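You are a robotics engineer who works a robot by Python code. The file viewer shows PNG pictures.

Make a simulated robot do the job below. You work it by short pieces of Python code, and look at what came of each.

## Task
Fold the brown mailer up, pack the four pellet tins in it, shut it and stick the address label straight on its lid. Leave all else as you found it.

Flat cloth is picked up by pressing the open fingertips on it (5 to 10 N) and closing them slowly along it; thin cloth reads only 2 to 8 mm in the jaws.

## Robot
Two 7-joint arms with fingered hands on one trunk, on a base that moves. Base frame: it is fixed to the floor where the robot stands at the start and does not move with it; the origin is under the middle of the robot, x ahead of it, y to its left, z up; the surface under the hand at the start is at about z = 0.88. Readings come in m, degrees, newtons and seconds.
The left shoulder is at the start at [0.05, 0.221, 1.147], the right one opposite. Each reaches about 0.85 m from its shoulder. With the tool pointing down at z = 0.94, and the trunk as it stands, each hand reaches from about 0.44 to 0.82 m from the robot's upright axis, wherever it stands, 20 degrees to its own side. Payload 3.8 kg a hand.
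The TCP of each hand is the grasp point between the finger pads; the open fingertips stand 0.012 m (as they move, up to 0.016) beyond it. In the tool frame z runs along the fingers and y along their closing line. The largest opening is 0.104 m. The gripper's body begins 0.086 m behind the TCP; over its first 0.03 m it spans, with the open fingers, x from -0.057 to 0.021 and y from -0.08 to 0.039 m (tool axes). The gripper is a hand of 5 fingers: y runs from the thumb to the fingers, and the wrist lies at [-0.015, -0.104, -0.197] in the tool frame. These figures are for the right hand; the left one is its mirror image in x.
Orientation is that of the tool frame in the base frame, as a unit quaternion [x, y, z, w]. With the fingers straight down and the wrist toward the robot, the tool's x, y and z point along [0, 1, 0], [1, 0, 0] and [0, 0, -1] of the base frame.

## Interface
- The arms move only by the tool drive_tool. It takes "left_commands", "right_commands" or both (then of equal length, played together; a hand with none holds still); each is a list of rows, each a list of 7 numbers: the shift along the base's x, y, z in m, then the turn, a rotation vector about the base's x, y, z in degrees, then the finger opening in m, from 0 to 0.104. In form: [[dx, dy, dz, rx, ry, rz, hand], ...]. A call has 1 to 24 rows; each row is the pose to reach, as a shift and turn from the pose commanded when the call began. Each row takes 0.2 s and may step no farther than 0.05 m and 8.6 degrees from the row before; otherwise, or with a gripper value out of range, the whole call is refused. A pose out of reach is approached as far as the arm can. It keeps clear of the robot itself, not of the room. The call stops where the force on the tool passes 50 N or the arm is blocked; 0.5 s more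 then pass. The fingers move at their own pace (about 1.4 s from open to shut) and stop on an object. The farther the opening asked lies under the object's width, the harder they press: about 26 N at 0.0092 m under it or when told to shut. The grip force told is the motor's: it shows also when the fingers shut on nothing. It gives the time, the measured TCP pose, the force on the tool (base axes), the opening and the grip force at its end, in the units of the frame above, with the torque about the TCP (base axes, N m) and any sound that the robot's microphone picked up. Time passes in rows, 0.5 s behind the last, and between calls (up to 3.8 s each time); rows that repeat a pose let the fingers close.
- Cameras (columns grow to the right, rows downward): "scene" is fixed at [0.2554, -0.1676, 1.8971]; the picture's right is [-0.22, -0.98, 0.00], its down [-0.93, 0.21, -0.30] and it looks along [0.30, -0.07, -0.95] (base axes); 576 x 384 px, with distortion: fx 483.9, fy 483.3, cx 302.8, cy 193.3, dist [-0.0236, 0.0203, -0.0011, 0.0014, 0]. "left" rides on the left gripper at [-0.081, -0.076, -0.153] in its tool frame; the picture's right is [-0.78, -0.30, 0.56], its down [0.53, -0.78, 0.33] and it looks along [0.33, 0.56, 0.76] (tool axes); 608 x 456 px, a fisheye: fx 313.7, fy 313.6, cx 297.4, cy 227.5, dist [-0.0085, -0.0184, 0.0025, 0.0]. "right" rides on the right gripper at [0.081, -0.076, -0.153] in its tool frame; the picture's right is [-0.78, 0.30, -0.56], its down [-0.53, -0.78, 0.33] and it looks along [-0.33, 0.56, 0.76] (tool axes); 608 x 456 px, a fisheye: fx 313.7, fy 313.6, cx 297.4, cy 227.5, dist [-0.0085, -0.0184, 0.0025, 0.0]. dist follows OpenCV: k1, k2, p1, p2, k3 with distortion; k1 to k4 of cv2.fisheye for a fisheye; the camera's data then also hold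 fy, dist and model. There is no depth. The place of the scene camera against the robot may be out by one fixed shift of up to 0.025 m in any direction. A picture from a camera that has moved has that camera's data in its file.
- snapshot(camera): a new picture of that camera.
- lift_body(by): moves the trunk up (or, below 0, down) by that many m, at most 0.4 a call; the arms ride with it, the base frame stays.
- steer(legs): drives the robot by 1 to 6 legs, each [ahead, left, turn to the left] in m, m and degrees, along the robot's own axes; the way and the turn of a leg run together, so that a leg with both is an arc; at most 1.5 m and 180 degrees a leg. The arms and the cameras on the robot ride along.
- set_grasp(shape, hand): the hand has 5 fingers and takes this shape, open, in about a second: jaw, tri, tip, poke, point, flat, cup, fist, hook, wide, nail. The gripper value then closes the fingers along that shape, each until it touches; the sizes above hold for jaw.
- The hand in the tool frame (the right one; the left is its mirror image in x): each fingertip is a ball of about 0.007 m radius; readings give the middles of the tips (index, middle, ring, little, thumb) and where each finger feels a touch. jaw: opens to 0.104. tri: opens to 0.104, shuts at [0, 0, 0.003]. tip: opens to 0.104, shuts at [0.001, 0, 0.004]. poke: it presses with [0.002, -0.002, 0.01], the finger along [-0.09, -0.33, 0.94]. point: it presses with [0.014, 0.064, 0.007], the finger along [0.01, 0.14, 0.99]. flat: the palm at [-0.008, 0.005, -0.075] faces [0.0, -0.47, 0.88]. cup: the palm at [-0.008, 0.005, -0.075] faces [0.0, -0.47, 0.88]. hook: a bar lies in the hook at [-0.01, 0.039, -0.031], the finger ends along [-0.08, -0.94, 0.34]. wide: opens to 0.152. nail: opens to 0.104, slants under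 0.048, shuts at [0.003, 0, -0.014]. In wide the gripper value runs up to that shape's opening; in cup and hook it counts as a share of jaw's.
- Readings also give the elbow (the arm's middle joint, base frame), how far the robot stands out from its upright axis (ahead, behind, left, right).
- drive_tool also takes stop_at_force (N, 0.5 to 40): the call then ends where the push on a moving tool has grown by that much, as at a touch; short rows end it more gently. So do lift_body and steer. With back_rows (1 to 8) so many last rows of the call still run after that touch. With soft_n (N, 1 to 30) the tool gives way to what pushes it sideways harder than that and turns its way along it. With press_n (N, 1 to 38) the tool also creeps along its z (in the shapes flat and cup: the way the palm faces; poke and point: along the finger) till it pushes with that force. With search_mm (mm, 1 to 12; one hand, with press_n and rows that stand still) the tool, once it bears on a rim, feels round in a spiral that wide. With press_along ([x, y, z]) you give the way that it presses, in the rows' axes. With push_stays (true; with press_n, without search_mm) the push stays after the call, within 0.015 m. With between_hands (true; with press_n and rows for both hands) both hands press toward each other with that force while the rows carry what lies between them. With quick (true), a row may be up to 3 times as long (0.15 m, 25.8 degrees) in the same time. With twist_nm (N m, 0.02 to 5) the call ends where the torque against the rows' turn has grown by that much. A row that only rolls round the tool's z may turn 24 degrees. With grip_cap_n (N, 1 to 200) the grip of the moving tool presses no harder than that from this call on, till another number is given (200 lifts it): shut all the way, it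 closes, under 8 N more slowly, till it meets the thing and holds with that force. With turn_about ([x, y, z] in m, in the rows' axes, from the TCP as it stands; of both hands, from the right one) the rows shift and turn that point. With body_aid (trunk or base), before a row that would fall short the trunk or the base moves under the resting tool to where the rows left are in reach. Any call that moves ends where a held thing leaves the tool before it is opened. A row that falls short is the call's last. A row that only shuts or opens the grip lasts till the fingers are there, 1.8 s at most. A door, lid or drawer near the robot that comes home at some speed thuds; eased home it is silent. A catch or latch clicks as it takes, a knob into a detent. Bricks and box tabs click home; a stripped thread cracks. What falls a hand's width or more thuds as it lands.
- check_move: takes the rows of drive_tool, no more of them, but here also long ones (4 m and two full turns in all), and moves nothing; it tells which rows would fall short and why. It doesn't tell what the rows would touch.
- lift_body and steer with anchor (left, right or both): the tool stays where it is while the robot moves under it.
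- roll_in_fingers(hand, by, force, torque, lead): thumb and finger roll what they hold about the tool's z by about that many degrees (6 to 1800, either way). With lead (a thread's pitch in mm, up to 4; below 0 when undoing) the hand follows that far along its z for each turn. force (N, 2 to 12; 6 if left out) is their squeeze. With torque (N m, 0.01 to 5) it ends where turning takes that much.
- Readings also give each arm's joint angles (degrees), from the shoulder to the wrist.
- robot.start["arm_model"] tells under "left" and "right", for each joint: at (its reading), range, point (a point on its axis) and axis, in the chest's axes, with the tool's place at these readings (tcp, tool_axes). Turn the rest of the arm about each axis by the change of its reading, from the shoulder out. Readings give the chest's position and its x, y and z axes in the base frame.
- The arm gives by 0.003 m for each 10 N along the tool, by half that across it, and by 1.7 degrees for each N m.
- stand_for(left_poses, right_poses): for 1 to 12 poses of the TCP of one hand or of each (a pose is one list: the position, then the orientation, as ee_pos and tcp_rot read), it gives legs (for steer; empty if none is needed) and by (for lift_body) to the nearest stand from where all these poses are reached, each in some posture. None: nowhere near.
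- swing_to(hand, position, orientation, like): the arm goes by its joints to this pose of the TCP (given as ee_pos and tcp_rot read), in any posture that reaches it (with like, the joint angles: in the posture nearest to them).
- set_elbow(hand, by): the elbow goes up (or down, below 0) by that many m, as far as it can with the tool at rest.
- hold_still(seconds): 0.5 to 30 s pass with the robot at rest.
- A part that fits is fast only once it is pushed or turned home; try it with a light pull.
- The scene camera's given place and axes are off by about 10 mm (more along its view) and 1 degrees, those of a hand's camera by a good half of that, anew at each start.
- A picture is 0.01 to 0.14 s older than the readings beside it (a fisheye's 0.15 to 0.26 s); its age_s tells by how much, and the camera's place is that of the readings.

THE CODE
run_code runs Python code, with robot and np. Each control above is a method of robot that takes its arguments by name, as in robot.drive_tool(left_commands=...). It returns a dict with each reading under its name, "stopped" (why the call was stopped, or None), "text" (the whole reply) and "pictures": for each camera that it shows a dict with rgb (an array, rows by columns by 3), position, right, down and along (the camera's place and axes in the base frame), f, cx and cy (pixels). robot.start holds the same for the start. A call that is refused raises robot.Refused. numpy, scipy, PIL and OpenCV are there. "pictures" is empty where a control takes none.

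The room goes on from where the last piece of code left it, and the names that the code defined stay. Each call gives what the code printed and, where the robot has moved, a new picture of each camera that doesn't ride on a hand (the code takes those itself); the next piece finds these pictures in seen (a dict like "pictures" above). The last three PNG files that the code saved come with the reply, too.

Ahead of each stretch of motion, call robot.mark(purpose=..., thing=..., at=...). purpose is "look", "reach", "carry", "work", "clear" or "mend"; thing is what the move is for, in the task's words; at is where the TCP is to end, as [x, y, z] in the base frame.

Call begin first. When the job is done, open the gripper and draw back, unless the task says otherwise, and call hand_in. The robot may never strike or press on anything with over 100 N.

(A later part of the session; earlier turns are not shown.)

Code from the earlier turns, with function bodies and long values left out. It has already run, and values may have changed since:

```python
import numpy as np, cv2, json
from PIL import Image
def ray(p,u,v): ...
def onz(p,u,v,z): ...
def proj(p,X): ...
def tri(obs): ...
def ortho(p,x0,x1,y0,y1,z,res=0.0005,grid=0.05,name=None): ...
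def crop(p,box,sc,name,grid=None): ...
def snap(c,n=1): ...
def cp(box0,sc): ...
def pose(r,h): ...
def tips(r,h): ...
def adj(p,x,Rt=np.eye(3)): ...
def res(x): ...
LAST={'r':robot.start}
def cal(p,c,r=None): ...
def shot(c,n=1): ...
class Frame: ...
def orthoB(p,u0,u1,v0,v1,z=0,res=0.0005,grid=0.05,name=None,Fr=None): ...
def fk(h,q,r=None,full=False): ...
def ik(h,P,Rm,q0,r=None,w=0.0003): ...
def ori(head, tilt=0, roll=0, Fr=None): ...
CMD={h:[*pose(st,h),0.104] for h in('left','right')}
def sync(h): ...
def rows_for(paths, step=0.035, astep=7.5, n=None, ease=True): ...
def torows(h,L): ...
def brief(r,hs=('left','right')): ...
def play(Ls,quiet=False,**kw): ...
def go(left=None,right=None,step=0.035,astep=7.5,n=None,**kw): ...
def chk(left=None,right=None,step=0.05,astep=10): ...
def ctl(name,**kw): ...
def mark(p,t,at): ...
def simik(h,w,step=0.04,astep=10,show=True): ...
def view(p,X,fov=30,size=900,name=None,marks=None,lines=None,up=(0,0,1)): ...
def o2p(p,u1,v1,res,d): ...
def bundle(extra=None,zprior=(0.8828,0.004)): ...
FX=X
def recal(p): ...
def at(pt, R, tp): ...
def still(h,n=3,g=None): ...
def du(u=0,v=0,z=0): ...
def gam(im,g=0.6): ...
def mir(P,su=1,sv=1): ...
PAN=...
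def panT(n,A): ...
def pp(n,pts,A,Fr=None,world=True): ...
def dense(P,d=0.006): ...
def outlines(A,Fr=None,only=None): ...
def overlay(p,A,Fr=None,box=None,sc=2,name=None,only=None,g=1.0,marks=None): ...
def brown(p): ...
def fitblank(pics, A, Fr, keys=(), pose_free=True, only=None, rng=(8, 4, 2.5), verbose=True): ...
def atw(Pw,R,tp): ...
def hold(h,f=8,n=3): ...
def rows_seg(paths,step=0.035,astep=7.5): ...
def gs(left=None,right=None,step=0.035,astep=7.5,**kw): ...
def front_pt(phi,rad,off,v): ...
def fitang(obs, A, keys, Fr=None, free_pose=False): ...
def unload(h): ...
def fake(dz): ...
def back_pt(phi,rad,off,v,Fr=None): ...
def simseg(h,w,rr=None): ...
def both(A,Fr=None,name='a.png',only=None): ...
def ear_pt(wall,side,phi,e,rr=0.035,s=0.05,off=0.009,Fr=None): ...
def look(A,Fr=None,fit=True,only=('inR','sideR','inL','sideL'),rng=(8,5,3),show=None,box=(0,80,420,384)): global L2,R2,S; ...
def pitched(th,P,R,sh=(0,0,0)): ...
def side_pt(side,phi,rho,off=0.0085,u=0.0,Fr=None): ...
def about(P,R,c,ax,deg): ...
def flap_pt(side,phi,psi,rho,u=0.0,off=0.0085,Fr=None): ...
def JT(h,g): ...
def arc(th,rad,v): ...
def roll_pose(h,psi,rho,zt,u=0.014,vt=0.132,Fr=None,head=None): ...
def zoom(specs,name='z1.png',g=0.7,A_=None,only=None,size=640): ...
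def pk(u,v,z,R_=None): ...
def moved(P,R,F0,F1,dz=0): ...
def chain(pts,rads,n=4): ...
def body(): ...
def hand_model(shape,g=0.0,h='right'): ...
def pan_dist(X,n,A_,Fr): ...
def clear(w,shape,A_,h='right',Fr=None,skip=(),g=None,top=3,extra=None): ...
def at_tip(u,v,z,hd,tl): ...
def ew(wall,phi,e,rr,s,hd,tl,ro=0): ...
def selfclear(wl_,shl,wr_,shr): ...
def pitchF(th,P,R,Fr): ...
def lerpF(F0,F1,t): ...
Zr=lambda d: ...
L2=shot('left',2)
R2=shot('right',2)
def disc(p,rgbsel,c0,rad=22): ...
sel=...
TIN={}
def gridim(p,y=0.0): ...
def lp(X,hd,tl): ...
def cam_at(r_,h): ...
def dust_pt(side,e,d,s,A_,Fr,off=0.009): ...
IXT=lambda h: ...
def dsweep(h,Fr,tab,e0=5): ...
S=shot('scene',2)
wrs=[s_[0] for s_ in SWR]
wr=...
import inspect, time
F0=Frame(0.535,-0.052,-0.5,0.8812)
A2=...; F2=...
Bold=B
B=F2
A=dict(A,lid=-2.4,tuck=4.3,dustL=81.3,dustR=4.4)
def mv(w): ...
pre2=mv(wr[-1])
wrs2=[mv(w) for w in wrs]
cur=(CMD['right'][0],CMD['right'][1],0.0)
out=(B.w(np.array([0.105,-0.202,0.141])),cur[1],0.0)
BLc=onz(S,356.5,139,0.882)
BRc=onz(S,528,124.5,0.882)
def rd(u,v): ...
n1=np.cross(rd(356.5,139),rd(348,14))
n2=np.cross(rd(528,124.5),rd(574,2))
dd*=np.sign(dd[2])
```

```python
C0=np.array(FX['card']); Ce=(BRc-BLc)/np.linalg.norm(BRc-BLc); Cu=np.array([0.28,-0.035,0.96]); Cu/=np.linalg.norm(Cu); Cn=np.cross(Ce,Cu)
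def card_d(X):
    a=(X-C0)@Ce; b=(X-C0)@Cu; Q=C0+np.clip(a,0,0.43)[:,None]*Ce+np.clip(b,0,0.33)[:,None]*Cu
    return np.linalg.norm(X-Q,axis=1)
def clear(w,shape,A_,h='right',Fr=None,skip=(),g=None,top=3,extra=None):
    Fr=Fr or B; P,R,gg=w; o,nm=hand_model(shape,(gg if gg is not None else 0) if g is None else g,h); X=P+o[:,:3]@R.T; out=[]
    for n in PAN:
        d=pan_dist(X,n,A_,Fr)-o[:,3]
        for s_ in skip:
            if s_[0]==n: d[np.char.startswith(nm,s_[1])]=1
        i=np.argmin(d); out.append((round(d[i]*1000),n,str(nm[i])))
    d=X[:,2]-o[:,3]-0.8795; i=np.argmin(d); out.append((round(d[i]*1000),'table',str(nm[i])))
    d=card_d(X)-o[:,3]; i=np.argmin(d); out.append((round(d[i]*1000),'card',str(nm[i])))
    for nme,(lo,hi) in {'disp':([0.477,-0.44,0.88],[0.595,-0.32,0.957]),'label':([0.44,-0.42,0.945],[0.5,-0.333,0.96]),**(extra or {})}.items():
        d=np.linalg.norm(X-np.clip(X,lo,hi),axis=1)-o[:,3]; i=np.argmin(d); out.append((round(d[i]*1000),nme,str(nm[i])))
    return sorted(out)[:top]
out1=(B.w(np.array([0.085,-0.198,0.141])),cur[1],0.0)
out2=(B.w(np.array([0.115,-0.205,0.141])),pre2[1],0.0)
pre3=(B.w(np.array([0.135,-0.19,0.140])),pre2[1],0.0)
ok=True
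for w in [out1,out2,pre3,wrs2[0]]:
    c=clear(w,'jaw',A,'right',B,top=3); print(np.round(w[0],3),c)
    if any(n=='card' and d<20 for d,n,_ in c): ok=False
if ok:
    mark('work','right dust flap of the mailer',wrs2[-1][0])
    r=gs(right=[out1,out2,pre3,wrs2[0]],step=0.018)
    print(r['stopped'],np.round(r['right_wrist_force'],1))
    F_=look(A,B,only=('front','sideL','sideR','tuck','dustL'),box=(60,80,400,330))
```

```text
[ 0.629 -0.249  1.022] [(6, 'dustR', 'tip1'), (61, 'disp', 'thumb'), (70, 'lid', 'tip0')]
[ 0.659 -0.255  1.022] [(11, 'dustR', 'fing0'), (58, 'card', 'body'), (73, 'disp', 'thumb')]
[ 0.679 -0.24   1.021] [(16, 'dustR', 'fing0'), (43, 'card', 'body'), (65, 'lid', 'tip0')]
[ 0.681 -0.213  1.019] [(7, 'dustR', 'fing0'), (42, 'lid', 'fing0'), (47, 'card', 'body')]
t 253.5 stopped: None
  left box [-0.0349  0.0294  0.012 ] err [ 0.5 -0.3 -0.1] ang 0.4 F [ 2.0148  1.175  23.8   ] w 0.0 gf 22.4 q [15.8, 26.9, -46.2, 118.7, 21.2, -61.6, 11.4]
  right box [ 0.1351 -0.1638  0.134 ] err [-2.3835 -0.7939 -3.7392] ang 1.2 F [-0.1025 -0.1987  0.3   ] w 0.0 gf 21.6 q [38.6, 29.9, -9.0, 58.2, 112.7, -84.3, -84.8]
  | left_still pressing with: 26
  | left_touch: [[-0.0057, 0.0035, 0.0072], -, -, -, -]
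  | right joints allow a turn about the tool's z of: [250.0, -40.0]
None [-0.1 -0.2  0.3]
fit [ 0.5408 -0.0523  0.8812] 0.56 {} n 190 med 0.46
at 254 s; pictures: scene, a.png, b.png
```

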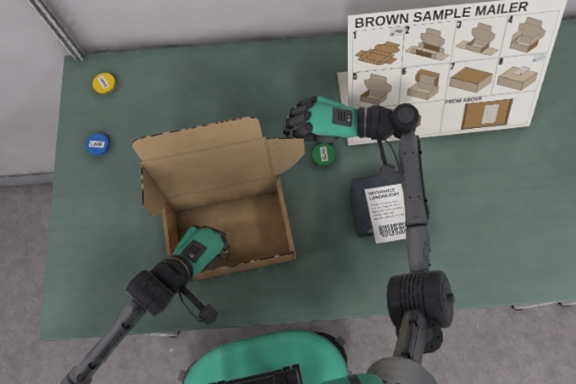

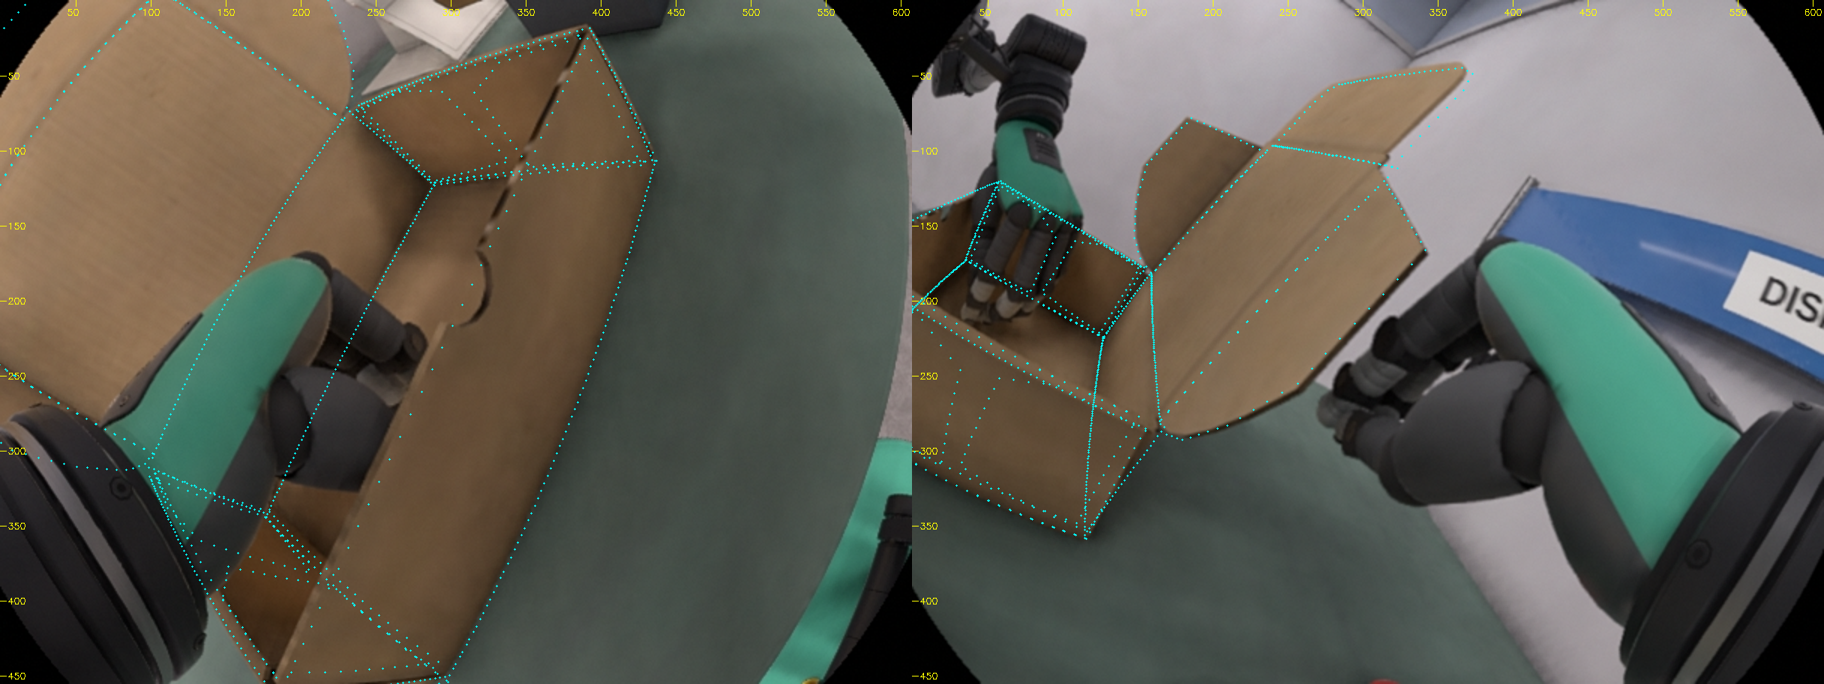

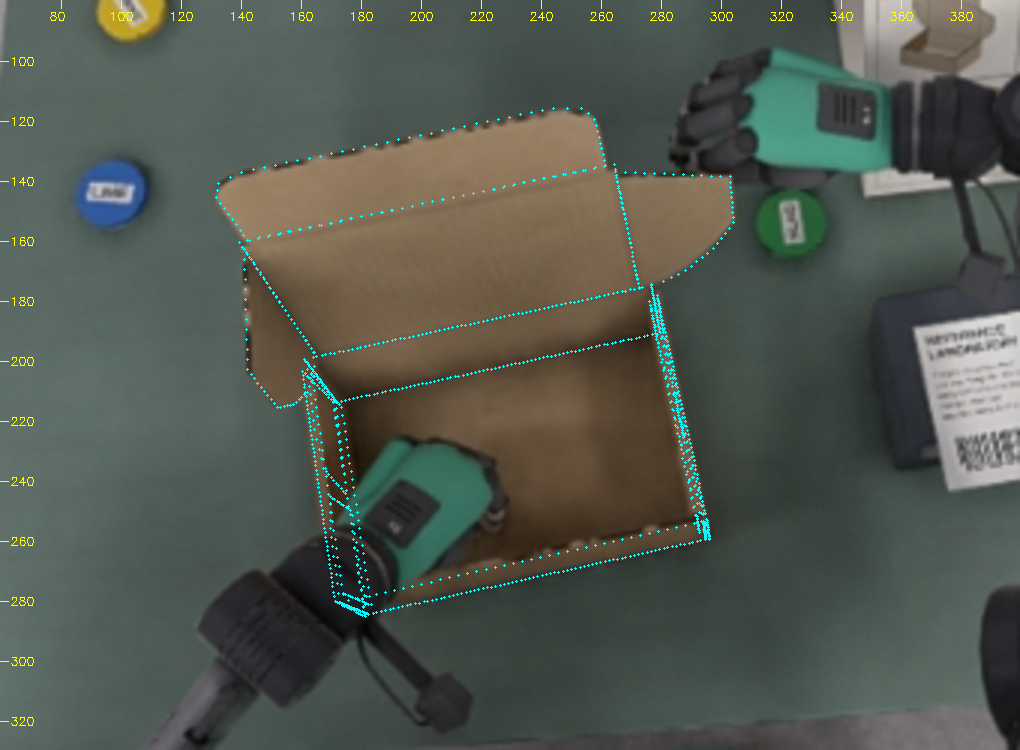

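```python
Lw=(CMD['left'][0],CMD['left'][1],0.0)
print([selfclear(Lw,'jaw',w,'jaw') for w in wrs2[-4:]])
mark('work','right dust flap of the mailer',wrs2[-1][0])
r=gs(right=wrs2[1:],step=0.012)
print(r['stopped'],np.round(r['right_wrist_force'],1))
A['dustR']=150
F_=look(A,B,only=('front','sideL','sideR','tuck','dustL'),box=(60,80,400,330))
```

```text
[(134, 'body', 'tip0'), (126, 'body', 'tip0'), (123, 'body', 'body'), (87, 'body', 'body')]
t 258.2 stopped: None
  left box [-0.0349  0.0288  0.0119] err [ 0.5 -0.9 -0.2] ang 0.4 F [ 3.1147  1.1613 26.5   ] w 0.0 gf 22.1 q [15.8, 26.9, -46.2, 118.6, 21.2, -61.5, 11.4]
  right box [ 0.0679 -0.0793  0.1523] err [-1.3265 -0.398  -1.0238] ang 1.0 F [-0.9161 -1.2887 -0.2   ] w 0.0 gf 21.7 q [-8.5, 16.2, -3.5, 127.3, 38.5, -32.2, -20.0]
  | left_still pressing with: 26
  | left_touch: [[-0.0063, 0.0029, 0.0078], -, -, -, -]
  | right joints allow a turn about the tool's z of: [20.0, -290.0]
None [-0.9 -1.3 -0.2]
fit [ 0.5529 -0.0519  0.8812] 0.68 {} n 128 med 0.46
at 258 s; pictures: scene, a.png, b.png
```

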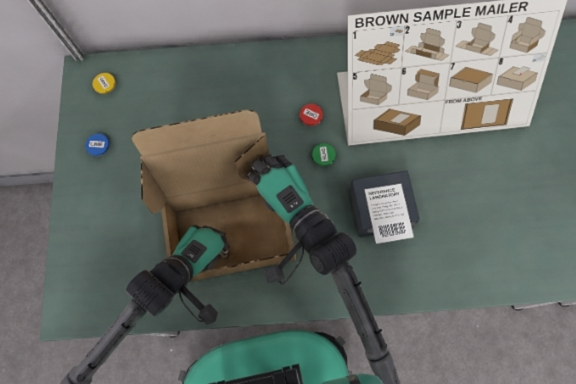

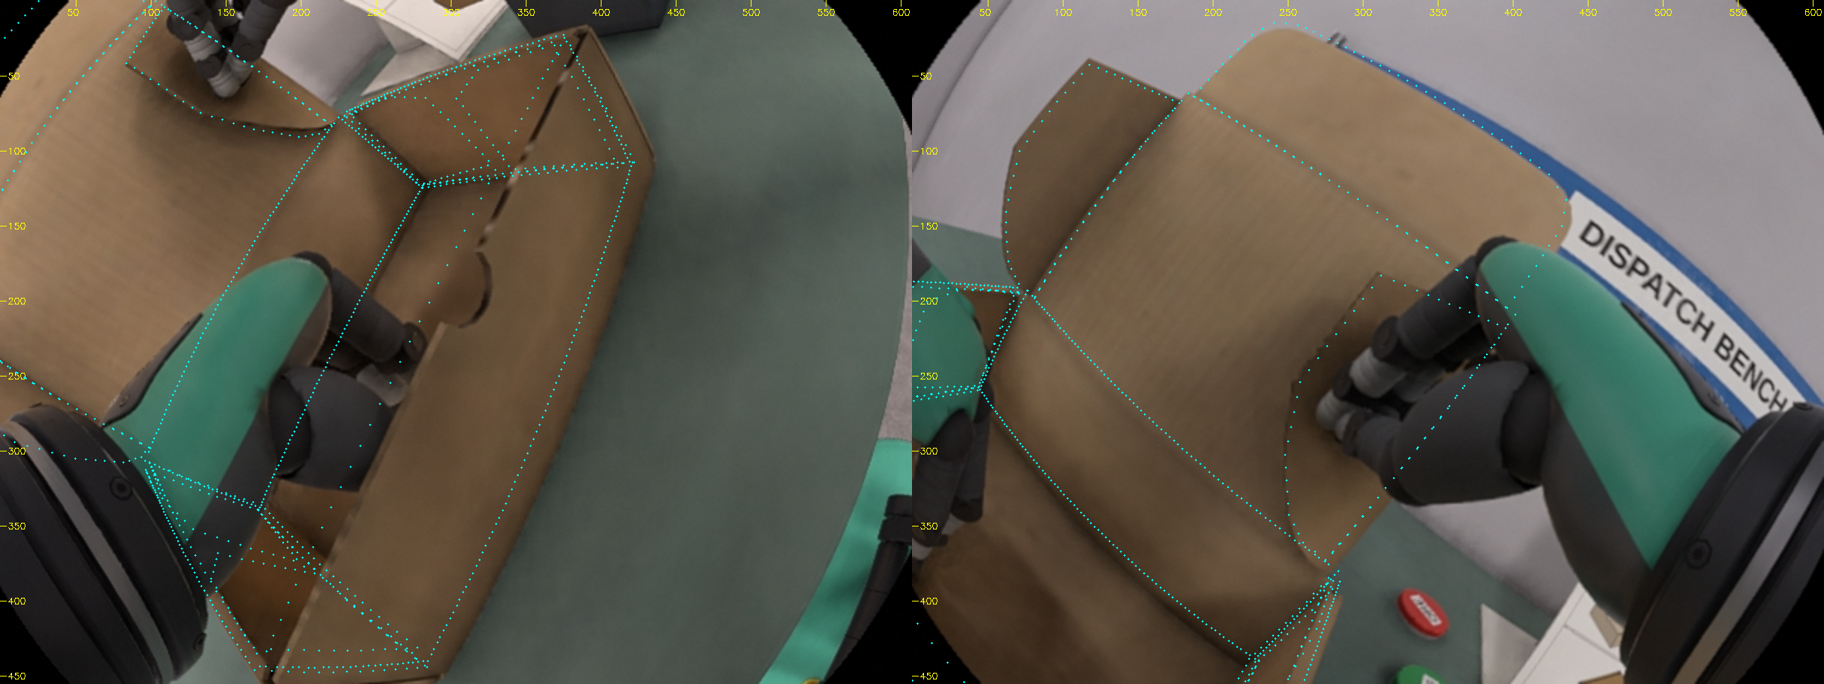

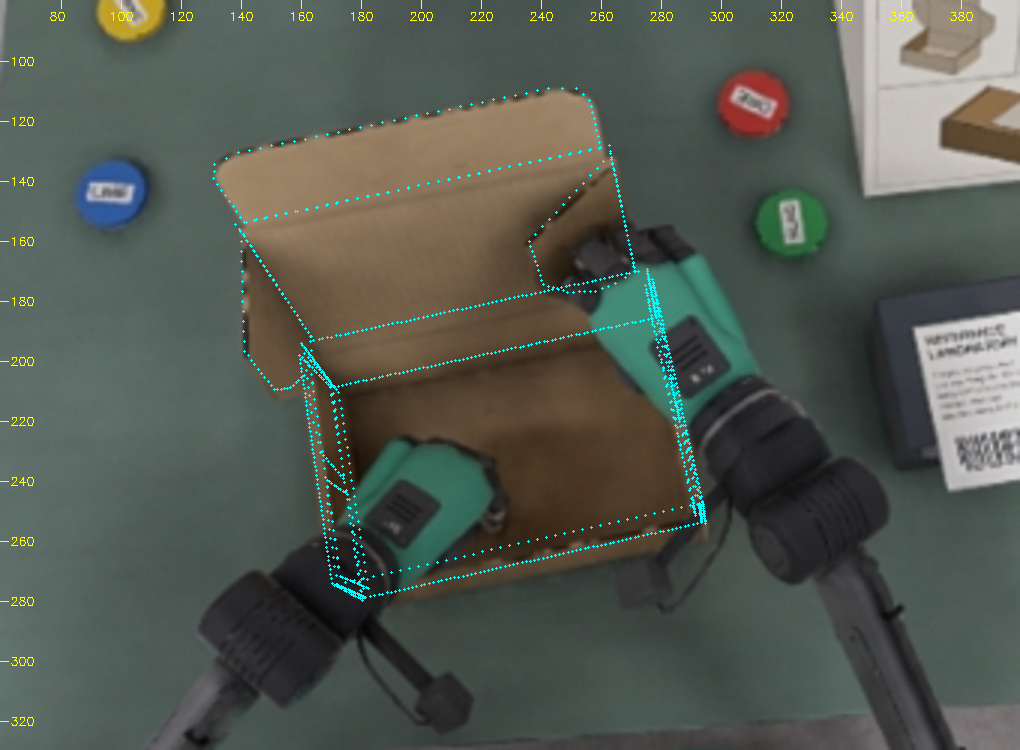

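```python
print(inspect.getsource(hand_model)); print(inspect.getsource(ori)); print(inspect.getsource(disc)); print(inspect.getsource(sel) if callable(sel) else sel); print(TIN)
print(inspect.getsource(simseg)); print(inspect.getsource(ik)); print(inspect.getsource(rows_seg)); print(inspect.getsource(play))
for uv in [(337,71),(347.5,144),(350,143)]: print(np.round(onz(S,*uv,0.883),4))
zoom([(R2,np.array([0.7864,-0.2797,0.885]),14),(S,np.array([0.7864,-0.2797,0.885]),6),(S,np.array([0.6824,-0.2858,0.885]),6)],'c.png')
```

```text
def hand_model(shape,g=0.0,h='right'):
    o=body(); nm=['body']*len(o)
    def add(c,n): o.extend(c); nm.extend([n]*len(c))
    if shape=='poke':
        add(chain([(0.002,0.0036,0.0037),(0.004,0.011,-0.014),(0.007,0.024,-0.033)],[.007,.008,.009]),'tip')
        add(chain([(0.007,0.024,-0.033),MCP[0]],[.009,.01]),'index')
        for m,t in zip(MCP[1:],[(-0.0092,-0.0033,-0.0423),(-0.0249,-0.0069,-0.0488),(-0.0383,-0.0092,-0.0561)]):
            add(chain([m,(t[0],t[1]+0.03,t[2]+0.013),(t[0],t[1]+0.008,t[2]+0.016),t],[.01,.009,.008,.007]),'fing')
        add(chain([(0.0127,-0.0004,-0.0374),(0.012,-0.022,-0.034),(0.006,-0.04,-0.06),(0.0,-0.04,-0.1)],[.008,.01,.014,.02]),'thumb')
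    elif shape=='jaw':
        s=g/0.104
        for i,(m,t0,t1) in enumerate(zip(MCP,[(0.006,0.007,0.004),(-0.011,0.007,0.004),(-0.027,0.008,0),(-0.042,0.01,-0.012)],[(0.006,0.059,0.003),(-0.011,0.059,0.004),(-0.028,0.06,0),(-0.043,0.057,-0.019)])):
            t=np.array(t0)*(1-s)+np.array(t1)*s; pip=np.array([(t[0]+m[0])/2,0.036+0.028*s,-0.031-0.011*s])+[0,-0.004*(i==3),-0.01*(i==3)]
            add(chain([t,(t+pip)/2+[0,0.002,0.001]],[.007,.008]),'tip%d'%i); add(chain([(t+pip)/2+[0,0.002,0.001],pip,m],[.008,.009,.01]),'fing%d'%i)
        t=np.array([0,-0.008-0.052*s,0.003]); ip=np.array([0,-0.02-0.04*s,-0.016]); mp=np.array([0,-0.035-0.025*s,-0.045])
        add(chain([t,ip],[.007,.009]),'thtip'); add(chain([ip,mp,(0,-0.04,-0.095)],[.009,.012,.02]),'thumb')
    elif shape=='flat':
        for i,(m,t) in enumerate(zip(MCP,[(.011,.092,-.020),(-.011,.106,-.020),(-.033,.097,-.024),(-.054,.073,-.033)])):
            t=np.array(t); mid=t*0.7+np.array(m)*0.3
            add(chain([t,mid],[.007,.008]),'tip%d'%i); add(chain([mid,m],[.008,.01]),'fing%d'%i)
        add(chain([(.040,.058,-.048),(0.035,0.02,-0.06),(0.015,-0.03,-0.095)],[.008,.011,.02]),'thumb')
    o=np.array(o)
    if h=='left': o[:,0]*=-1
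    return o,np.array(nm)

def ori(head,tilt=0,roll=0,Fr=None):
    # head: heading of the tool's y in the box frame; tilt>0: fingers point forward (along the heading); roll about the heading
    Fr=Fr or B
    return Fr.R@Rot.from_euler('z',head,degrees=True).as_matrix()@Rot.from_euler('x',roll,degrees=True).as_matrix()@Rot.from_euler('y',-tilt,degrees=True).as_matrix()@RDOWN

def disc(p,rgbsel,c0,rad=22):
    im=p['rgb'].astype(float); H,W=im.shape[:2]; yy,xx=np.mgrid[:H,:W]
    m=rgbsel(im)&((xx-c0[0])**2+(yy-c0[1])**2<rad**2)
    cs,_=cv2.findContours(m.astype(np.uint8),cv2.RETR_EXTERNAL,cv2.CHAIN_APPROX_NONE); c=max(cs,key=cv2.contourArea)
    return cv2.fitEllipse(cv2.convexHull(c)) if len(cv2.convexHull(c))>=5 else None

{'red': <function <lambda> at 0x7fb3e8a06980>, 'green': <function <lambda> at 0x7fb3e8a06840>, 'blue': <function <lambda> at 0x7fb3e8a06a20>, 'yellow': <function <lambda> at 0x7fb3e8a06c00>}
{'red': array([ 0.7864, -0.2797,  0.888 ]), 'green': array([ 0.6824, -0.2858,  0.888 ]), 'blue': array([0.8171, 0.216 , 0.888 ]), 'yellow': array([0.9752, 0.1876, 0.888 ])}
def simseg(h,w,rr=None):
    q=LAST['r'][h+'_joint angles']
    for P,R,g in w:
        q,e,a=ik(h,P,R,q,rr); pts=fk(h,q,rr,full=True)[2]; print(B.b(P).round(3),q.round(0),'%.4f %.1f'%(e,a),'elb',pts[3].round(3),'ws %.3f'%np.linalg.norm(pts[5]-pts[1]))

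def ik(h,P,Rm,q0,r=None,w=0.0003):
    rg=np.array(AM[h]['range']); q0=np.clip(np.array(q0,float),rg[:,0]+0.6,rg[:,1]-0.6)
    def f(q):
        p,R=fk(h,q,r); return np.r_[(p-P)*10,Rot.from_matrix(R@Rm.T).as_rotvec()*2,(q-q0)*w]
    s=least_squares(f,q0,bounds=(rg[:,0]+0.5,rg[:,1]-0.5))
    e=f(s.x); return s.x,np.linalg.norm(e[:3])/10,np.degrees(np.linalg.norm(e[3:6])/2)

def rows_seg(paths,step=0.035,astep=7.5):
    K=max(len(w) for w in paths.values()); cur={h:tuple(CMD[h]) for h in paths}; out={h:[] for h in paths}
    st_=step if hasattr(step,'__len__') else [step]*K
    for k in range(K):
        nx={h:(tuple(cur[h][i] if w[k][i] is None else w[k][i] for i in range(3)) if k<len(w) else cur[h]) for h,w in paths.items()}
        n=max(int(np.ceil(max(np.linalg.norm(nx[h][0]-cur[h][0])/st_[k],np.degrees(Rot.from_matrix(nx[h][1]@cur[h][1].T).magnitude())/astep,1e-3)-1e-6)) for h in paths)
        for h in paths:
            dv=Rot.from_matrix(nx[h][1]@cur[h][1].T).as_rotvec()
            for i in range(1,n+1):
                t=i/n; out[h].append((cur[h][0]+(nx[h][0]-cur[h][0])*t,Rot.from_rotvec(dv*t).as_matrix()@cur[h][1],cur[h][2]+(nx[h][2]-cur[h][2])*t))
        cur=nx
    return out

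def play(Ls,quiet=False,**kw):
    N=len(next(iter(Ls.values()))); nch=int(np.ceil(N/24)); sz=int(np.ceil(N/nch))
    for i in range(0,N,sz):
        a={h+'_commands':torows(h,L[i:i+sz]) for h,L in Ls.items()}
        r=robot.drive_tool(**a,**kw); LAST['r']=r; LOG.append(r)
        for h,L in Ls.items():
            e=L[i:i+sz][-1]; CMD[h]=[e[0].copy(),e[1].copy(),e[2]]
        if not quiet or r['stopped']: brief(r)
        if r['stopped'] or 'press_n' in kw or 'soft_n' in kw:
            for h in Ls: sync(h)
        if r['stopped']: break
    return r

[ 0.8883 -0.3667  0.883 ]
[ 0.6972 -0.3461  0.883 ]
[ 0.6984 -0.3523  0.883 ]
at 258 s; pictures: c.png
```

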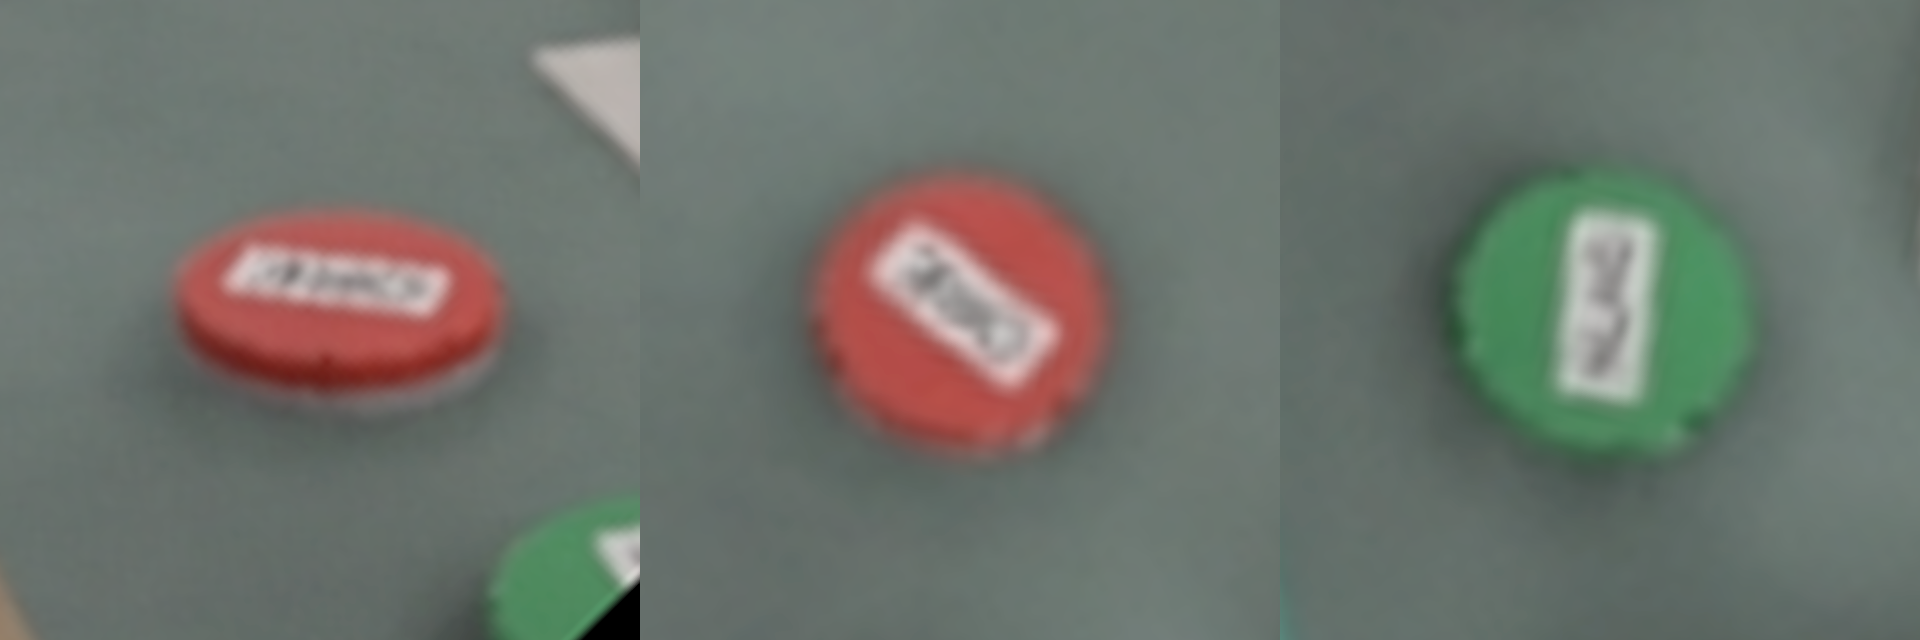

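```python
A=dict(A,dustR=81)
TZ=0.8795
def tin_d(X,c):  # distance of points to a tin standing at c (x,y,z bottom)
    dr=np.maximum(np.linalg.norm(X[:,:2]-c[:2],axis=1)-0.027,0); dz=np.maximum(X[:,2]-c[2]-0.012,0); return np.hypot(dr,dz)
def tin_clear(w,h,cs):
    o,nm=hand_model('jaw',w[2],h); X=w[0]+o[:,:3]@w[1].T
    return min([round(1000*(tin_d(X,c)-o[:,3]).min()) for c in cs]+[999])
W0=Frame(0,0,0,0)
def gpose(c,h,hd,tl,rl,Fr=W0,g=0.072):
    R_=ori(hd,tl,rl,Fr); sx=1 if h=='right' else -1
    return (atw(np.array([c[0],c[1],c[2]+0.0075]),R_,np.array([-0.002*sx,0,0.008])),R_,g)
TC={k:np.array([v[0],v[1],TZ]) for k,v in TIN.items()}
SH={'right':np.array([0.14,-0.22,1.26]),'left':np.array([0.14,0.22,1.26])}
def wrist(w,h): return w[0]+w[1]@np.array([-0.015*(1 if h=='right' else -1),-0.104,-0.197])
for k,h in [('green','right'),('red','right'),('blue','left'),('yellow','left')]:
    res=[]
    for hd in range(-40,61,10):
        for rl in (-20,-10,0,10,20):
            w=gpose(TC[k],h,hd,0,rl); c=[x for x in clear(w,'jaw',A,h,B,top=6) if x[1] not in('table',)][0]
            res.append((min(c[0],40),tin_clear(w,h,[TC[j] for j in TC if j!=k]),hd,rl,c,round(np.linalg.norm(wrist(w,h)-SH[h]),3)))
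    res=[x for x in res if x[5]<0.635 or k=='yellow']
    res.sort(key=lambda x:(-min(x[0],x[1]+15),abs(x[3]),x[5])); print(k)
    for x in res[:8]: print('  ',x)
```

```text
green
   (35, 31, 60, -10, (35, 'disp', 'thumb'), np.float64(0.52))
   (31, 26, 50, -10, (31, 'disp', 'thumb'), np.float64(0.505))
   (29, 21, 30, -10, (29, 'disp', 'thumb'), np.float64(0.482))
   (29, 22, 40, -10, (29, 'disp', 'thumb'), np.float64(0.493))
   (26, 25, 40, -20, (26, 'disp', 'thumb'), np.float64(0.469))
   (24, 24, 30, -20, (24, 'dustR', 'body'), np.float64(0.463))
   (24, 29, 50, -20, (24, 'disp', 'thumb'), np.float64(0.478))
   (24, 35, 60, -20, (24, 'disp', 'thumb'), np.float64(0.491))
red
   (40, 29, -10, -10, (42, 'dustR', 'body'), np.float64(0.574))
   (40, 47, -40, -20, (51, 'dustR', 'body'), np.float64(0.631))
   (39, 38, -30, 0, (39, 'card', 'body'), np.float64(0.575))
   (35, 32, -20, 0, (35, 'card', 'body'), np.float64(0.571))
   (34, 45, -40, 0, (34, 'dustR', 'body'), np.float64(0.583))
   (34, 47, -40, -10, (34, 'lid', 'body'), np.float64(0.606))
   (34, 40, -30, -20, (34, 'dustR', 'body'), np.float64(0.613))
   (33, 34, -20, -10, (33, 'dustR', 'body'), np.float64(0.582))
blue
   (40, 76, 0, 0, (81, 'dustL', 'body'), np.float64(0.597))
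   (40, 77, 10, 0, (87, 'dustL', 'body'), np.float64(0.597))
   (40, 80, 20, 0, (99, 'dustL', 'body'), np.float64(0.6))
   (40, 77, -10, 0, (84, 'dustL', 'body'), np.float64(0.601))
   (40, 86, 30, 0, (92, 'dustL', 'body'), np.float64(0.606))
   (40, 75, -20, 0, (94, 'dustL', 'body'), np.float64(0.609))
   (40, 92, 40, 0, (83, 'dustL', 'body'), np.float64(0.616))
   (40, 71, -30, 0, (109, 'dustL', 'body'), np.float64(0.62))
yellow
   (40, 81, 0, 0, (216, 'lid', 'body'), np.float64(0.75))
   (40, 84, 10, 0, (208, 'lid', 'body'), np.float64(0.751))
   (40, 79, -10, 0, (206, 'lid', 'body'), np.float64(0.754))
   (40, 89, 20, 0, (202, 'lid', 'body'), np.float64(0.754))
   (40, 80, -20, 0, (202, 'dustL', 'body'), np.float64(0.761))
   (40, 95, 30, 0, (201, 'lid', 'body'), np.float64(0.761))
   (40, 82, -30, 0, (203, 'dustL', 'body'), np.float64(0.771))
   (40, 103, 40, 0, (204, 'lid', 'body'), np.float64(0.771))
at 258 s; pictures: none, as the robot has not moved
```

```python
for hd in range(0,61,10):
    w=gpose(TC['green'],'right',hd,0,0); print(hd,clear(w,'jaw',A,'right',B,top=4),tin_clear(w,'right',[TC['red']]))
for hd in (-30,-20,-10,0):
    w=gpose(TC['red'],'right',hd,0,0); print(hd,clear(w,'jaw',A,'right',B,top=4))
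from scipy.optimize import differential_evolution
HM={h:hand_model('jaw',0.066,h)[0] for h in('left','right')}
def wall_clear(X,r):  # box frame, simple walls + flaps + lid
    u,v,z=X.T; dz=np.maximum(z-0.08,0)
    d=[np.hypot(np.maximum(u+0.075,0),dz) , np.hypot(np.maximum(0.116-np.abs(v),0),dz), 0.079+0.11*np.maximum(z,0)-u]
    du=np.maximum(0.02-u,0); d.append(np.hypot(np.hypot(np.abs(np.abs(v)-0.118),du),np.maximum(z-0.24,0)))
    return min((x-r).min() for x in d)
I0=Frame(0,0,0,0)
def lay(x,verbose=False):
    hs=['right','left','right','left']; c=[np.array([x[3*i],x[3*i+1],0.0]) for i in range(4)]; m=[]
    for i,h in enumerate(hs):
        P,R_,_=gpose(c[i],h,x[3*i+2],0,0,I0); X=P+HM[h][:,:3]@R_.T; r_=HM[h][:,3]
        wc=min(wall_clear(X+[0,0,dz],r_) for dz in(0,0.05,0.1))
        tc=min([(tin_d(X,c[j])-r_).min() for j in range(i)]+[1]); tt=min([np.linalg.norm(c[i]-c[j])-0.053 for j in range(i)]+[1])
        m+=[wc,tc+0.004,tt+0.004]
        if verbose: print(h,c[i].round(3),round(x[3*i+2]),round(wc*1e3),round(tc*1e3),round(tt*1e3))
    return -min(m)-0.02*np.mean(np.minimum(m,0.02))
bd=[(-0.025,0.04),(-0.075,0.075),(0,55),(-0.025,0.04),(-0.075,0.075),(-55,0),(-0.025,0.04),(-0.075,0.075),(0,55),(-0.025,0.04),(0.02,0.075),(-60,-30)]
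t0=time.time(); so=differential_evolution(lay,bd,seed=1,maxiter=120,popsize=12,tol=1e-4,polish=False); print(so.fun,time.time()-t0); lay(so.x,True)
```

```text
0 [(2, 'dustR', 'body'), (4, 'table', 'tip1'), (10, 'card', 'fing3'), (32, 'lid', 'body')] 24
10 [(4, 'table', 'tip1'), (13, 'card', 'body'), (17, 'dustR', 'body'), (33, 'disp', 'thumb')] 23
20 [(4, 'table', 'tip1'), (17, 'card', 'body'), (30, 'disp', 'thumb'), (35, 'dustR', 'body')] 21
30 [(4, 'table', 'tip1'), (21, 'card', 'body'), (30, 'disp', 'thumb'), (53, 'dustR', 'body')] 19
40 [(4, 'table', 'tip1'), (23, 'card', 'body'), (34, 'disp', 'thumb'), (72, 'dustR', 'body')] 19
50 [(4, 'table', 'tip1'), (23, 'card', 'body'), (40, 'disp', 'thumb'), (91, 'back', 'fing0')] 20
60 [(4, 'table', 'tip1'), (22, 'card', 'body'), (47, 'disp', 'thumb'), (84, 'back', 'fing0')] 23
-30 [(4, 'table', 'tip1'), (39, 'card', 'body'), (43, 'dustR', 'body'), (43, 'lid', 'body')]
-20 [(4, 'table', 'tip1'), (35, 'card', 'body'), (57, 'dustR', 'body'), (57, 'lid', 'body')]
-10 [(4, 'table', 'tip1'), (29, 'card', 'body'), (42, 'dustR', 'body'), (42, 'lid', 'body')]
0 [(4, 'table', 'tip1'), (21, 'card', 'body'), (32, 'lid', 'body'), (33, 'dustR', 'body')]
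-0.0033383322708650546 69.0083384513855
right [-0.024  0.018  0.   ] 50 4 1000 1000
left [ 0.011 -0.073  0.   ] -17 5 46 45
right [ 0.014 -0.018  0.   ] 14 3 10 0
left [-0.01   0.068  0.   ] -37 6 12 -1
at 258 s; pictures: none, as the robot has not moved
```

```python
from scipy.optimize import minimize
HM={h:hand_model('jaw',0.062,h)[0] for h in('left','right')}
HP={}
for h in HM:
    P,R_,_=gpose(np.zeros(3),h,0,0,0,I0); X=P+HM[h][:,:3]@R_.T; k=X[:,2]<0.25; HP[h]=(X[k],HM[h][k,3])
def terms(x,hs):
    m=[]; c=x.reshape(4,3)
    for i,h in enumerate(hs):
        X0,r_=HP[h]; a=c[i,2]*10; cs,sn=np.cos(a),np.sin(a)
        u=c[i,0]+cs*X0[:,0]-sn*X0[:,1]; v=c[i,1]+sn*X0[:,0]+cs*X0[:,1]; z=X0[:,2]; dz=np.maximum(z-0.08,0)
        m+=[(np.where(u+0.075>0,np.hypot(u+0.075,dz),dz+(u+0.075)*(dz==0))-r_).min(),(np.where(0.116-abs(v)>0,np.hypot(0.116-abs(v),dz),dz+(0.116-abs(v))*(dz==0))-r_).min(),(0.079+0.11*z-u-r_).min(),(np.hypot(np.maximum(0.116-abs(v),0),np.maximum(0.02-u,0))-r_).min()]
        X=np.c_[u,v,z]
        for j in range(i):
            m+=[(tin_d(X,np.array([c[j,0],c[j,1],0]))-r_).min()+0.004,np.linalg.norm(c[i,:2]-c[j,:2])-0.053+0.005]
        m+=[c[i,0]-0.0265+0.0755-0.010,0.1125-abs(c[i,1])-0.0265-0.002]
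    return np.array(m)
rng=np.random.default_rng(0); out=[]
t0=time.time()
for hs in (['right','left','right','left'],['right','right','left','left']):
  for it in range(60):
    bd=[]; x0=[]
    for h in hs:
        hb=np.radians([-10,85] if h=='right' else [-85,10])/10
        bd+=[(-0.04,0.04),(-0.08,0.08),tuple(hb)]; x0+=[rng.uniform(-0.03,0.03),rng.uniform(-0.07,0.07),rng.uniform(*hb)]
    s=minimize(lambda y:-y[-1]*10,np.r_[x0,-0.02],constraints={'type':'ineq','fun':lambda y:(terms(y[:-1],hs)-y[-1])*10},bounds=bd+[(-1,1)],method='SLSQP',options={'maxiter':40})
    out.append((terms(s.x[:-1],hs).min(),hs,s.x[:-1]))
    if time.time()-t0>100: break
out.sort(key=lambda o:-o[0]); print(time.time()-t0)
for m,hs,x in out[:14]:
    print(round(m*1e3,1),[(h[0],round(a[0],3),round(a[1],3),round(np.degrees(a[2]*10))) for h,a in zip(hs,x.reshape(4,3).tolist())])
```

```text
21.99477481842041
11.3 [('r', -0.003, 0.073, -10), ('r', -0.028, -0.029, 72), ('l', 0.012, 0.015, 0), ('l', 0.012, -0.073, 0)]
10.7 [('r', 0.008, 0.015, 67), ('r', -0.003, 0.073, -3), ('l', -0.028, -0.031, -78), ('l', 0.012, -0.073, 0)]
10.5 [('r', -0.013, -0.062, 41), ('l', -0.029, 0.032, -78), ('r', 0.013, 0.074, 0), ('l', 0.013, -0.01, 0)]
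10.2 [('r', 0.013, 0.074, 0), ('r', -0.029, -0.033, 65), ('l', -0.017, 0.024, -47), ('l', 0.013, -0.074, 0)]
9.8 [('r', -0.027, 0.046, 62), ('r', 0.013, 0.004, 0), ('l', -0.029, -0.035, -80), ('l', 0.013, -0.074, 0)]
9.6 [('r', -0.029, -0.036, 66), ('l', 0.014, -0.074, 0), ('r', 0.014, 0.002, 0), ('l', -0.005, 0.057, -16)]
9.6 [('r', -0.029, -0.036, 66), ('r', 0.014, 0.002, 0), ('l', 0.014, -0.074, 0), ('l', -0.005, 0.057, -16)]
8.9 [('r', -0.03, -0.039, 68), ('l', 0.008, 0.003, -63), ('r', -0.03, 0.046, 65), ('l', 0.014, -0.075, 1)]
8.5 [('r', -0.03, 0.023, 74), ('r', 0.022, 0.045, 85), ('l', 0.014, -0.012, 2), ('l', -0.03, -0.046, -65)]
8.4 [('r', -0.031, 0.017, 71), ('r', -0.014, -0.065, 39), ('l', 0.012, 0.054, -5), ('l', 0.014, -0.017, 3)]
8.2 [('r', 0.015, -0.052, 0), ('r', -0.031, -0.019, 84), ('l', -0.015, 0.066, -39), ('l', 0.012, 0.016, -6)]
8.0 [('r', 0.007, -0.022, 60), ('r', -0.031, 0.019, 73), ('l', -0.006, -0.076, -14), ('l', 0.012, 0.055, -7)]
7.7 [('r', -0.031, -0.052, 65), ('r', -0.02, 0.01, 48), ('l', 0.022, -0.036, -85), ('l', -0.015, 0.066, -40)]
7.7 [('r', -0.031, -0.045, 67), ('r', 0.022, 0.046, 85), ('l', 0.015, -0.076, 5), ('l', -0.02, 0.01, -48)]
at 258 s; pictures: none, as the robot has not moved
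```

```python
print({k:PAN[k][:3] for k in('lid','tuck','back')})
def chain_pt(phi,th,d,off=0.0):
    # phi: lid's elevation from shut (deg), th: tuck fold; point d along the tuck, off toward its outer face; box frame (u,z)
    Hh=np.array([0.079+0.078*np.cos(np.radians(A['back'])),0.078*np.sin(np.radians(A['back']))])
    e1=np.array([-np.cos(np.radians(phi)),np.sin(np.radians(phi))]); a=np.radians(phi-th); e2=np.array([-np.cos(a),np.sin(a)]); n2=np.array([np.sin(a),np.cos(a)])
    return Hh+0.1545*e1+d*e2+off*n2
phi0=180-A['back']-A['lid']; print(phi0,chain_pt(phi0,4.3,0.0735), B.b(pp('tuck',PAN['tuck'][3],A,B)).round(3)[:8] if False else '')
for th,tl in [(4,5),(30,40),(70,58),(110,70)]:
    q=chain_pt(phi0,th,0.037)
    for v_ in(-0.03,-0.06):
        R_=ori(0,tl,0,B); w=(atw(B.w(np.array([q[0],v_,q[1]])),R_,np.array([0,0,0.004])),R_,0.003)
        print(th,tl,v_,[selfclear(gpose(B.w(np.array([-0.008,0.06,0])),'left',hd,0,0,B,0.05),'jaw',w,'jaw')[0] for hd in(-16,-40,-60)],clear(w,'jaw',dict(A,tuck=th),'right',B,top=3), np.round(wrist(w,'right'),3))
```

```text
{'lid': ('back', (0.158, 0), (0, -1)), 'tuck': ('lid', (0.3125, 0), (0, -1)), 'back': ('base', (0.079, 0), (0, -1))}
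98.9 [0.1176 0.3034] 
4 5 -0.03 [185, 183, 180] [(-1, 'tuck', 'tip0'), (29, 'lid', 'thtip'), (67, 'dustR', 'tip3')] [ 0.536 -0.097  1.339]
4 5 -0.06 [193, 195, 194] [(-1, 'tuck', 'tip0'), (29, 'lid', 'thtip'), (49, 'dustR', 'tip2')] [ 0.536 -0.127  1.339]
30 40 -0.03 [78, 90, 101] [(-4, 'tuck', 'tip3'), (28, 'lid', 'thtip'), (67, 'dustR', 'tip3')] [ 0.431 -0.098  1.233]
30 40 -0.06 [91, 108, 122] [(-4, 'tuck', 'tip3'), (28, 'lid', 'thtip'), (50, 'dustR', 'tip2')] [ 0.432 -0.128  1.233]
70 58 -0.03 [10, 33, 42] [(-2, 'tuck', 'tip1'), (30, 'lid', 'tip1'), (59, 'dustR', 'tip3')] [ 0.396 -0.099  1.148]
70 58 -0.06 [33, 37, 59] [(-2, 'tuck', 'tip1'), (30, 'lid', 'tip1'), (42, 'dustR', 'tip2')] [ 0.396 -0.129  1.148]
110 70 -0.03 [-22, -30, -4] [(-3, 'tuck', 'tip1'), (26, 'lid', 'tip1'), (45, 'dustR', 'tip3')] [ 0.393 -0.099  1.075]
110 70 -0.06 [-30, -15, 23] [(-3, 'tuck', 'tip1'), (22, 'dustR', 'tip3'), (26, 'lid', 'tip1')] [ 0.393 -0.129  1.075]
at 258 s; pictures: none, as the robot has not moved
```

```python
out=[]; t0=time.time()
for hs in (['right','left','right','left'],['right','right','left','left'],['left','right','right','left']):
  for it in range(90):
    bd=[]; x0=[]
    for i,h in enumerate(hs):
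        hb=np.radians([-10,85] if h=='right' else ([-85,10] if i<3 else [-80,-60]))/10
        vb=(-0.08,0.08) if i<3 else (0.035,0.08)
        bd+=[(-0.04,0.04),vb,tuple(hb)]; x0+=[rng.uniform(-0.03,0.03),rng.uniform(*vb)*0.9,rng.uniform(*hb)]
    s=minimize(lambda y:-y[-1]*10,np.r_[x0,-0.02],constraints={'type':'ineq','fun':lambda y:(terms(y[:-1],hs)-y[-1])*10},bounds=bd+[(-1,1)],method='SLSQP',options={'maxiter':40})
    out.append((terms(s.x[:-1],hs).min(),hs,s.x[:-1]))
out.sort(key=lambda o:-o[0]); print(time.time()-t0)
for m,hs,x in out[:16]:
    print(round(m*1e3,1),[(h[0],round(a[0],3),round(a[1],3),round(np.degrees(a[2]*10))) for h,a in zip(hs,x.reshape(4,3).tolist())])
```

```text
39.59288239479065
8.4 [('l', -0.006, -0.076, 10), ('r', 0.015, 0.076, 0), ('r', 0.015, -0.023, 0), ('l', -0.031, 0.042, -65)]
7.1 [('l', -0.007, -0.077, -14), ('r', 0.016, -0.027, 0), ('r', -0.032, 0.001, 65), ('l', -0.009, 0.051, -60)]
6.7 [('r', 0.009, -0.013, 62), ('r', 0.016, 0.077, 0), ('l', -0.032, -0.048, -65), ('l', -0.032, 0.052, -65)]
6.6 [('r', -0.032, 0.004, 85), ('l', -0.008, -0.077, -14), ('r', 0.013, -0.027, 10), ('l', -0.01, 0.054, -60)]
6.6 [('l', -0.008, -0.077, -14), ('r', -0.032, 0.004, 85), ('r', 0.013, -0.027, 10), ('l', -0.01, 0.054, -60)]
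6.5 [('r', -0.026, -0.057, 56), ('l', 0.024, -0.035, -85), ('r', -0.032, 0.005, 65), ('l', -0.01, 0.054, -60)]
6.5 [('l', -0.033, -0.026, -66), ('r', 0.017, 0.078, 0), ('r', 0.013, -0.057, 11), ('l', -0.017, 0.035, -60)]
6.4 [('l', -0.033, -0.027, -77), ('r', 0.013, -0.057, 11), ('r', 0.024, 0.047, 85), ('l', -0.033, 0.05, -75)]
6.4 [('r', 0.024, 0.047, 85), ('l', -0.033, -0.027, -67), ('r', 0.013, -0.057, 11), ('l', -0.033, 0.05, -75)]
6.3 [('r', -0.033, 0.005, 83), ('r', -0.025, -0.058, 54), ('l', 0.024, -0.035, -85), ('l', -0.011, 0.055, -60)]
6.3 [('r', -0.017, -0.067, 39), ('l', 0.014, -0.022, -70), ('r', -0.033, 0.005, 65), ('l', -0.011, 0.055, -60)]
6.1 [('r', -0.016, -0.069, 37), ('l', -0.033, 0.006, -69), ('r', 0.013, -0.023, 12), ('l', -0.011, 0.056, -60)]
6.0 [('r', 0.009, -0.027, 59), ('r', -0.033, 0.007, 66), ('l', -0.008, -0.078, -14), ('l', -0.011, 0.056, -60)]
5.7 [('r', 0.009, -0.025, 59), ('l', 0.017, -0.078, 0), ('r', -0.033, 0.007, 68), ('l', -0.011, 0.056, -60)]
5.6 [('r', 0.018, -0.054, 0), ('r', -0.033, -0.038, 85), ('l', 0.018, 0.054, 0), ('l', -0.033, 0.038, -80)]
5.5 [('r', 0.025, 0.048, 85), ('l', 0.013, -0.012, -67), ('r', -0.008, -0.061, 14), ('l', -0.034, 0.051, -73)]
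at 258 s; pictures: none, as the robot has not moved
```

```python
PL={'green':(-0.029,-0.036,66),'blue':(0.014,-0.074,0),'red':(0.014,0.002,0),'yellow':(-0.005,0.057,-16)}
def bw(u,v,z,hd,tl=0,g=None,rl=0): return (B.w(np.array([u,v,z])),ori(hd,tl,rl,B),g)
def up(w,dz,g=None): return (w[0]+[0,0,dz],w[1],w[2] if g is None else g)
def pathclear(left=None,right=None,A_=None,step=0.012,shape='jaw',skip=()):
    Ls=rows_seg({h:w for h,w in(('left',left),('right',right)) if w},step,5); A_=A_ or A
    for h,L in Ls.items():
        best={}
        for i,w in enumerate(L):
            for d,n,p in clear(w,shape,A_,h,B,top=6):
                if n not in best or d<best[n][0]: best[n]=(d,p,i)
        print(h,len(L),sorted([(v[0],k,v[1],v[2]) for k,v in best.items() if k not in skip])[:7])
    Ll=Ls.get('left'); Lr=Ls.get('right'); n=len(Ll or Lr)
    Ll=Ll or [tuple(CMD['left'])]*n; Lr=Lr or [tuple(CMD['right'])]*n
    print('self',min(selfclear(a,shape,b,shape)+(i,) for i,(a,b) in enumerate(zip(Ll,Lr))))
gG=gpose(TC['green'],'right',35,0,0,g=0.074); gB=gpose(TC['blue'],'left',-10,0,0,g=0.074)
r1=[bw(0.035,-0.105,0.148,32,47),bw(0.015,-0.150,0.145,38,42)]
r2=[bw(0.025,-0.195,0.145,40,32,0.01),bw(0.06,-0.225,0.14,39,18,0.035),bw(0.105,-0.236,0.115,36,6,0.06),up(gG,0.06)]
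l2=[bw(-0.022,0.03,0.06,-32,7,0.0),bw(-0.028,0.07,0.125,-32,7,0.0),bw(0.0,0.20,0.135,-28,5,0.02),bw(0.14,0.265,0.12,-18,2,0.055),up(gB,0.06)]
pathclear(right=r1+r2); pathclear(left=l2,right=r2)
chk(left=l2); chk(right=r1+r2)
```

```text
right 27 [(-10, 'dustR', 'fing2', 1), (16, 'lid', 'tip2', 0), (31, 'card', 'body', 26), (33, 'disp', 'thtip', 22), (40, 'tuck', 'fing2', 0), (51, 'topR', 'thtip', 4), (52, 'inR', 'thtip', 4)]
self (96, 'body', 'body', 0)
left 56 [(-3, 'front', 'thumb', 0), (-2, 'dustL', 'fing3', 20), (5, 'base', 'thtip', 0), (7, 'table', 'thtip', 0), (34, 'inL', 'thumb', 0), (35, 'topL', 'body', 0), (38, 'sideL', 'thtip', 21)]
right 56 [(-10, 'dustR', 'fing2', 0), (11, 'lid', 'tip2', 0), (31, 'card', 'body', 42), (32, 'disp', 'thtip', 33), (36, 'tuck', 'fing2', 0), (54, 'topR', 'thtip', 2), (55, 'inR', 'thtip', 2)]
self (96, 'body', 'body', 0)
every row is in reach
left fingertips at the last pose, as now bent (base frame): [[0.815, 0.208, 0.937], [0.818, 0.227, 0.937], [0.823, 0.243, 0.94], [0.829, 0.257, 0.952], [0.817, 0.217, 0.94]]
every row is in reach
right fingertips at the last pose, as now bent (base frame): [[0.677, -0.276, 0.949], [0.687, -0.291, 0.95], [0.698, -0.305, 0.953], [0.709, -0.316, 0.965], [0.68, -0.285, 0.953]]
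at 258 s; pictures: scene
```

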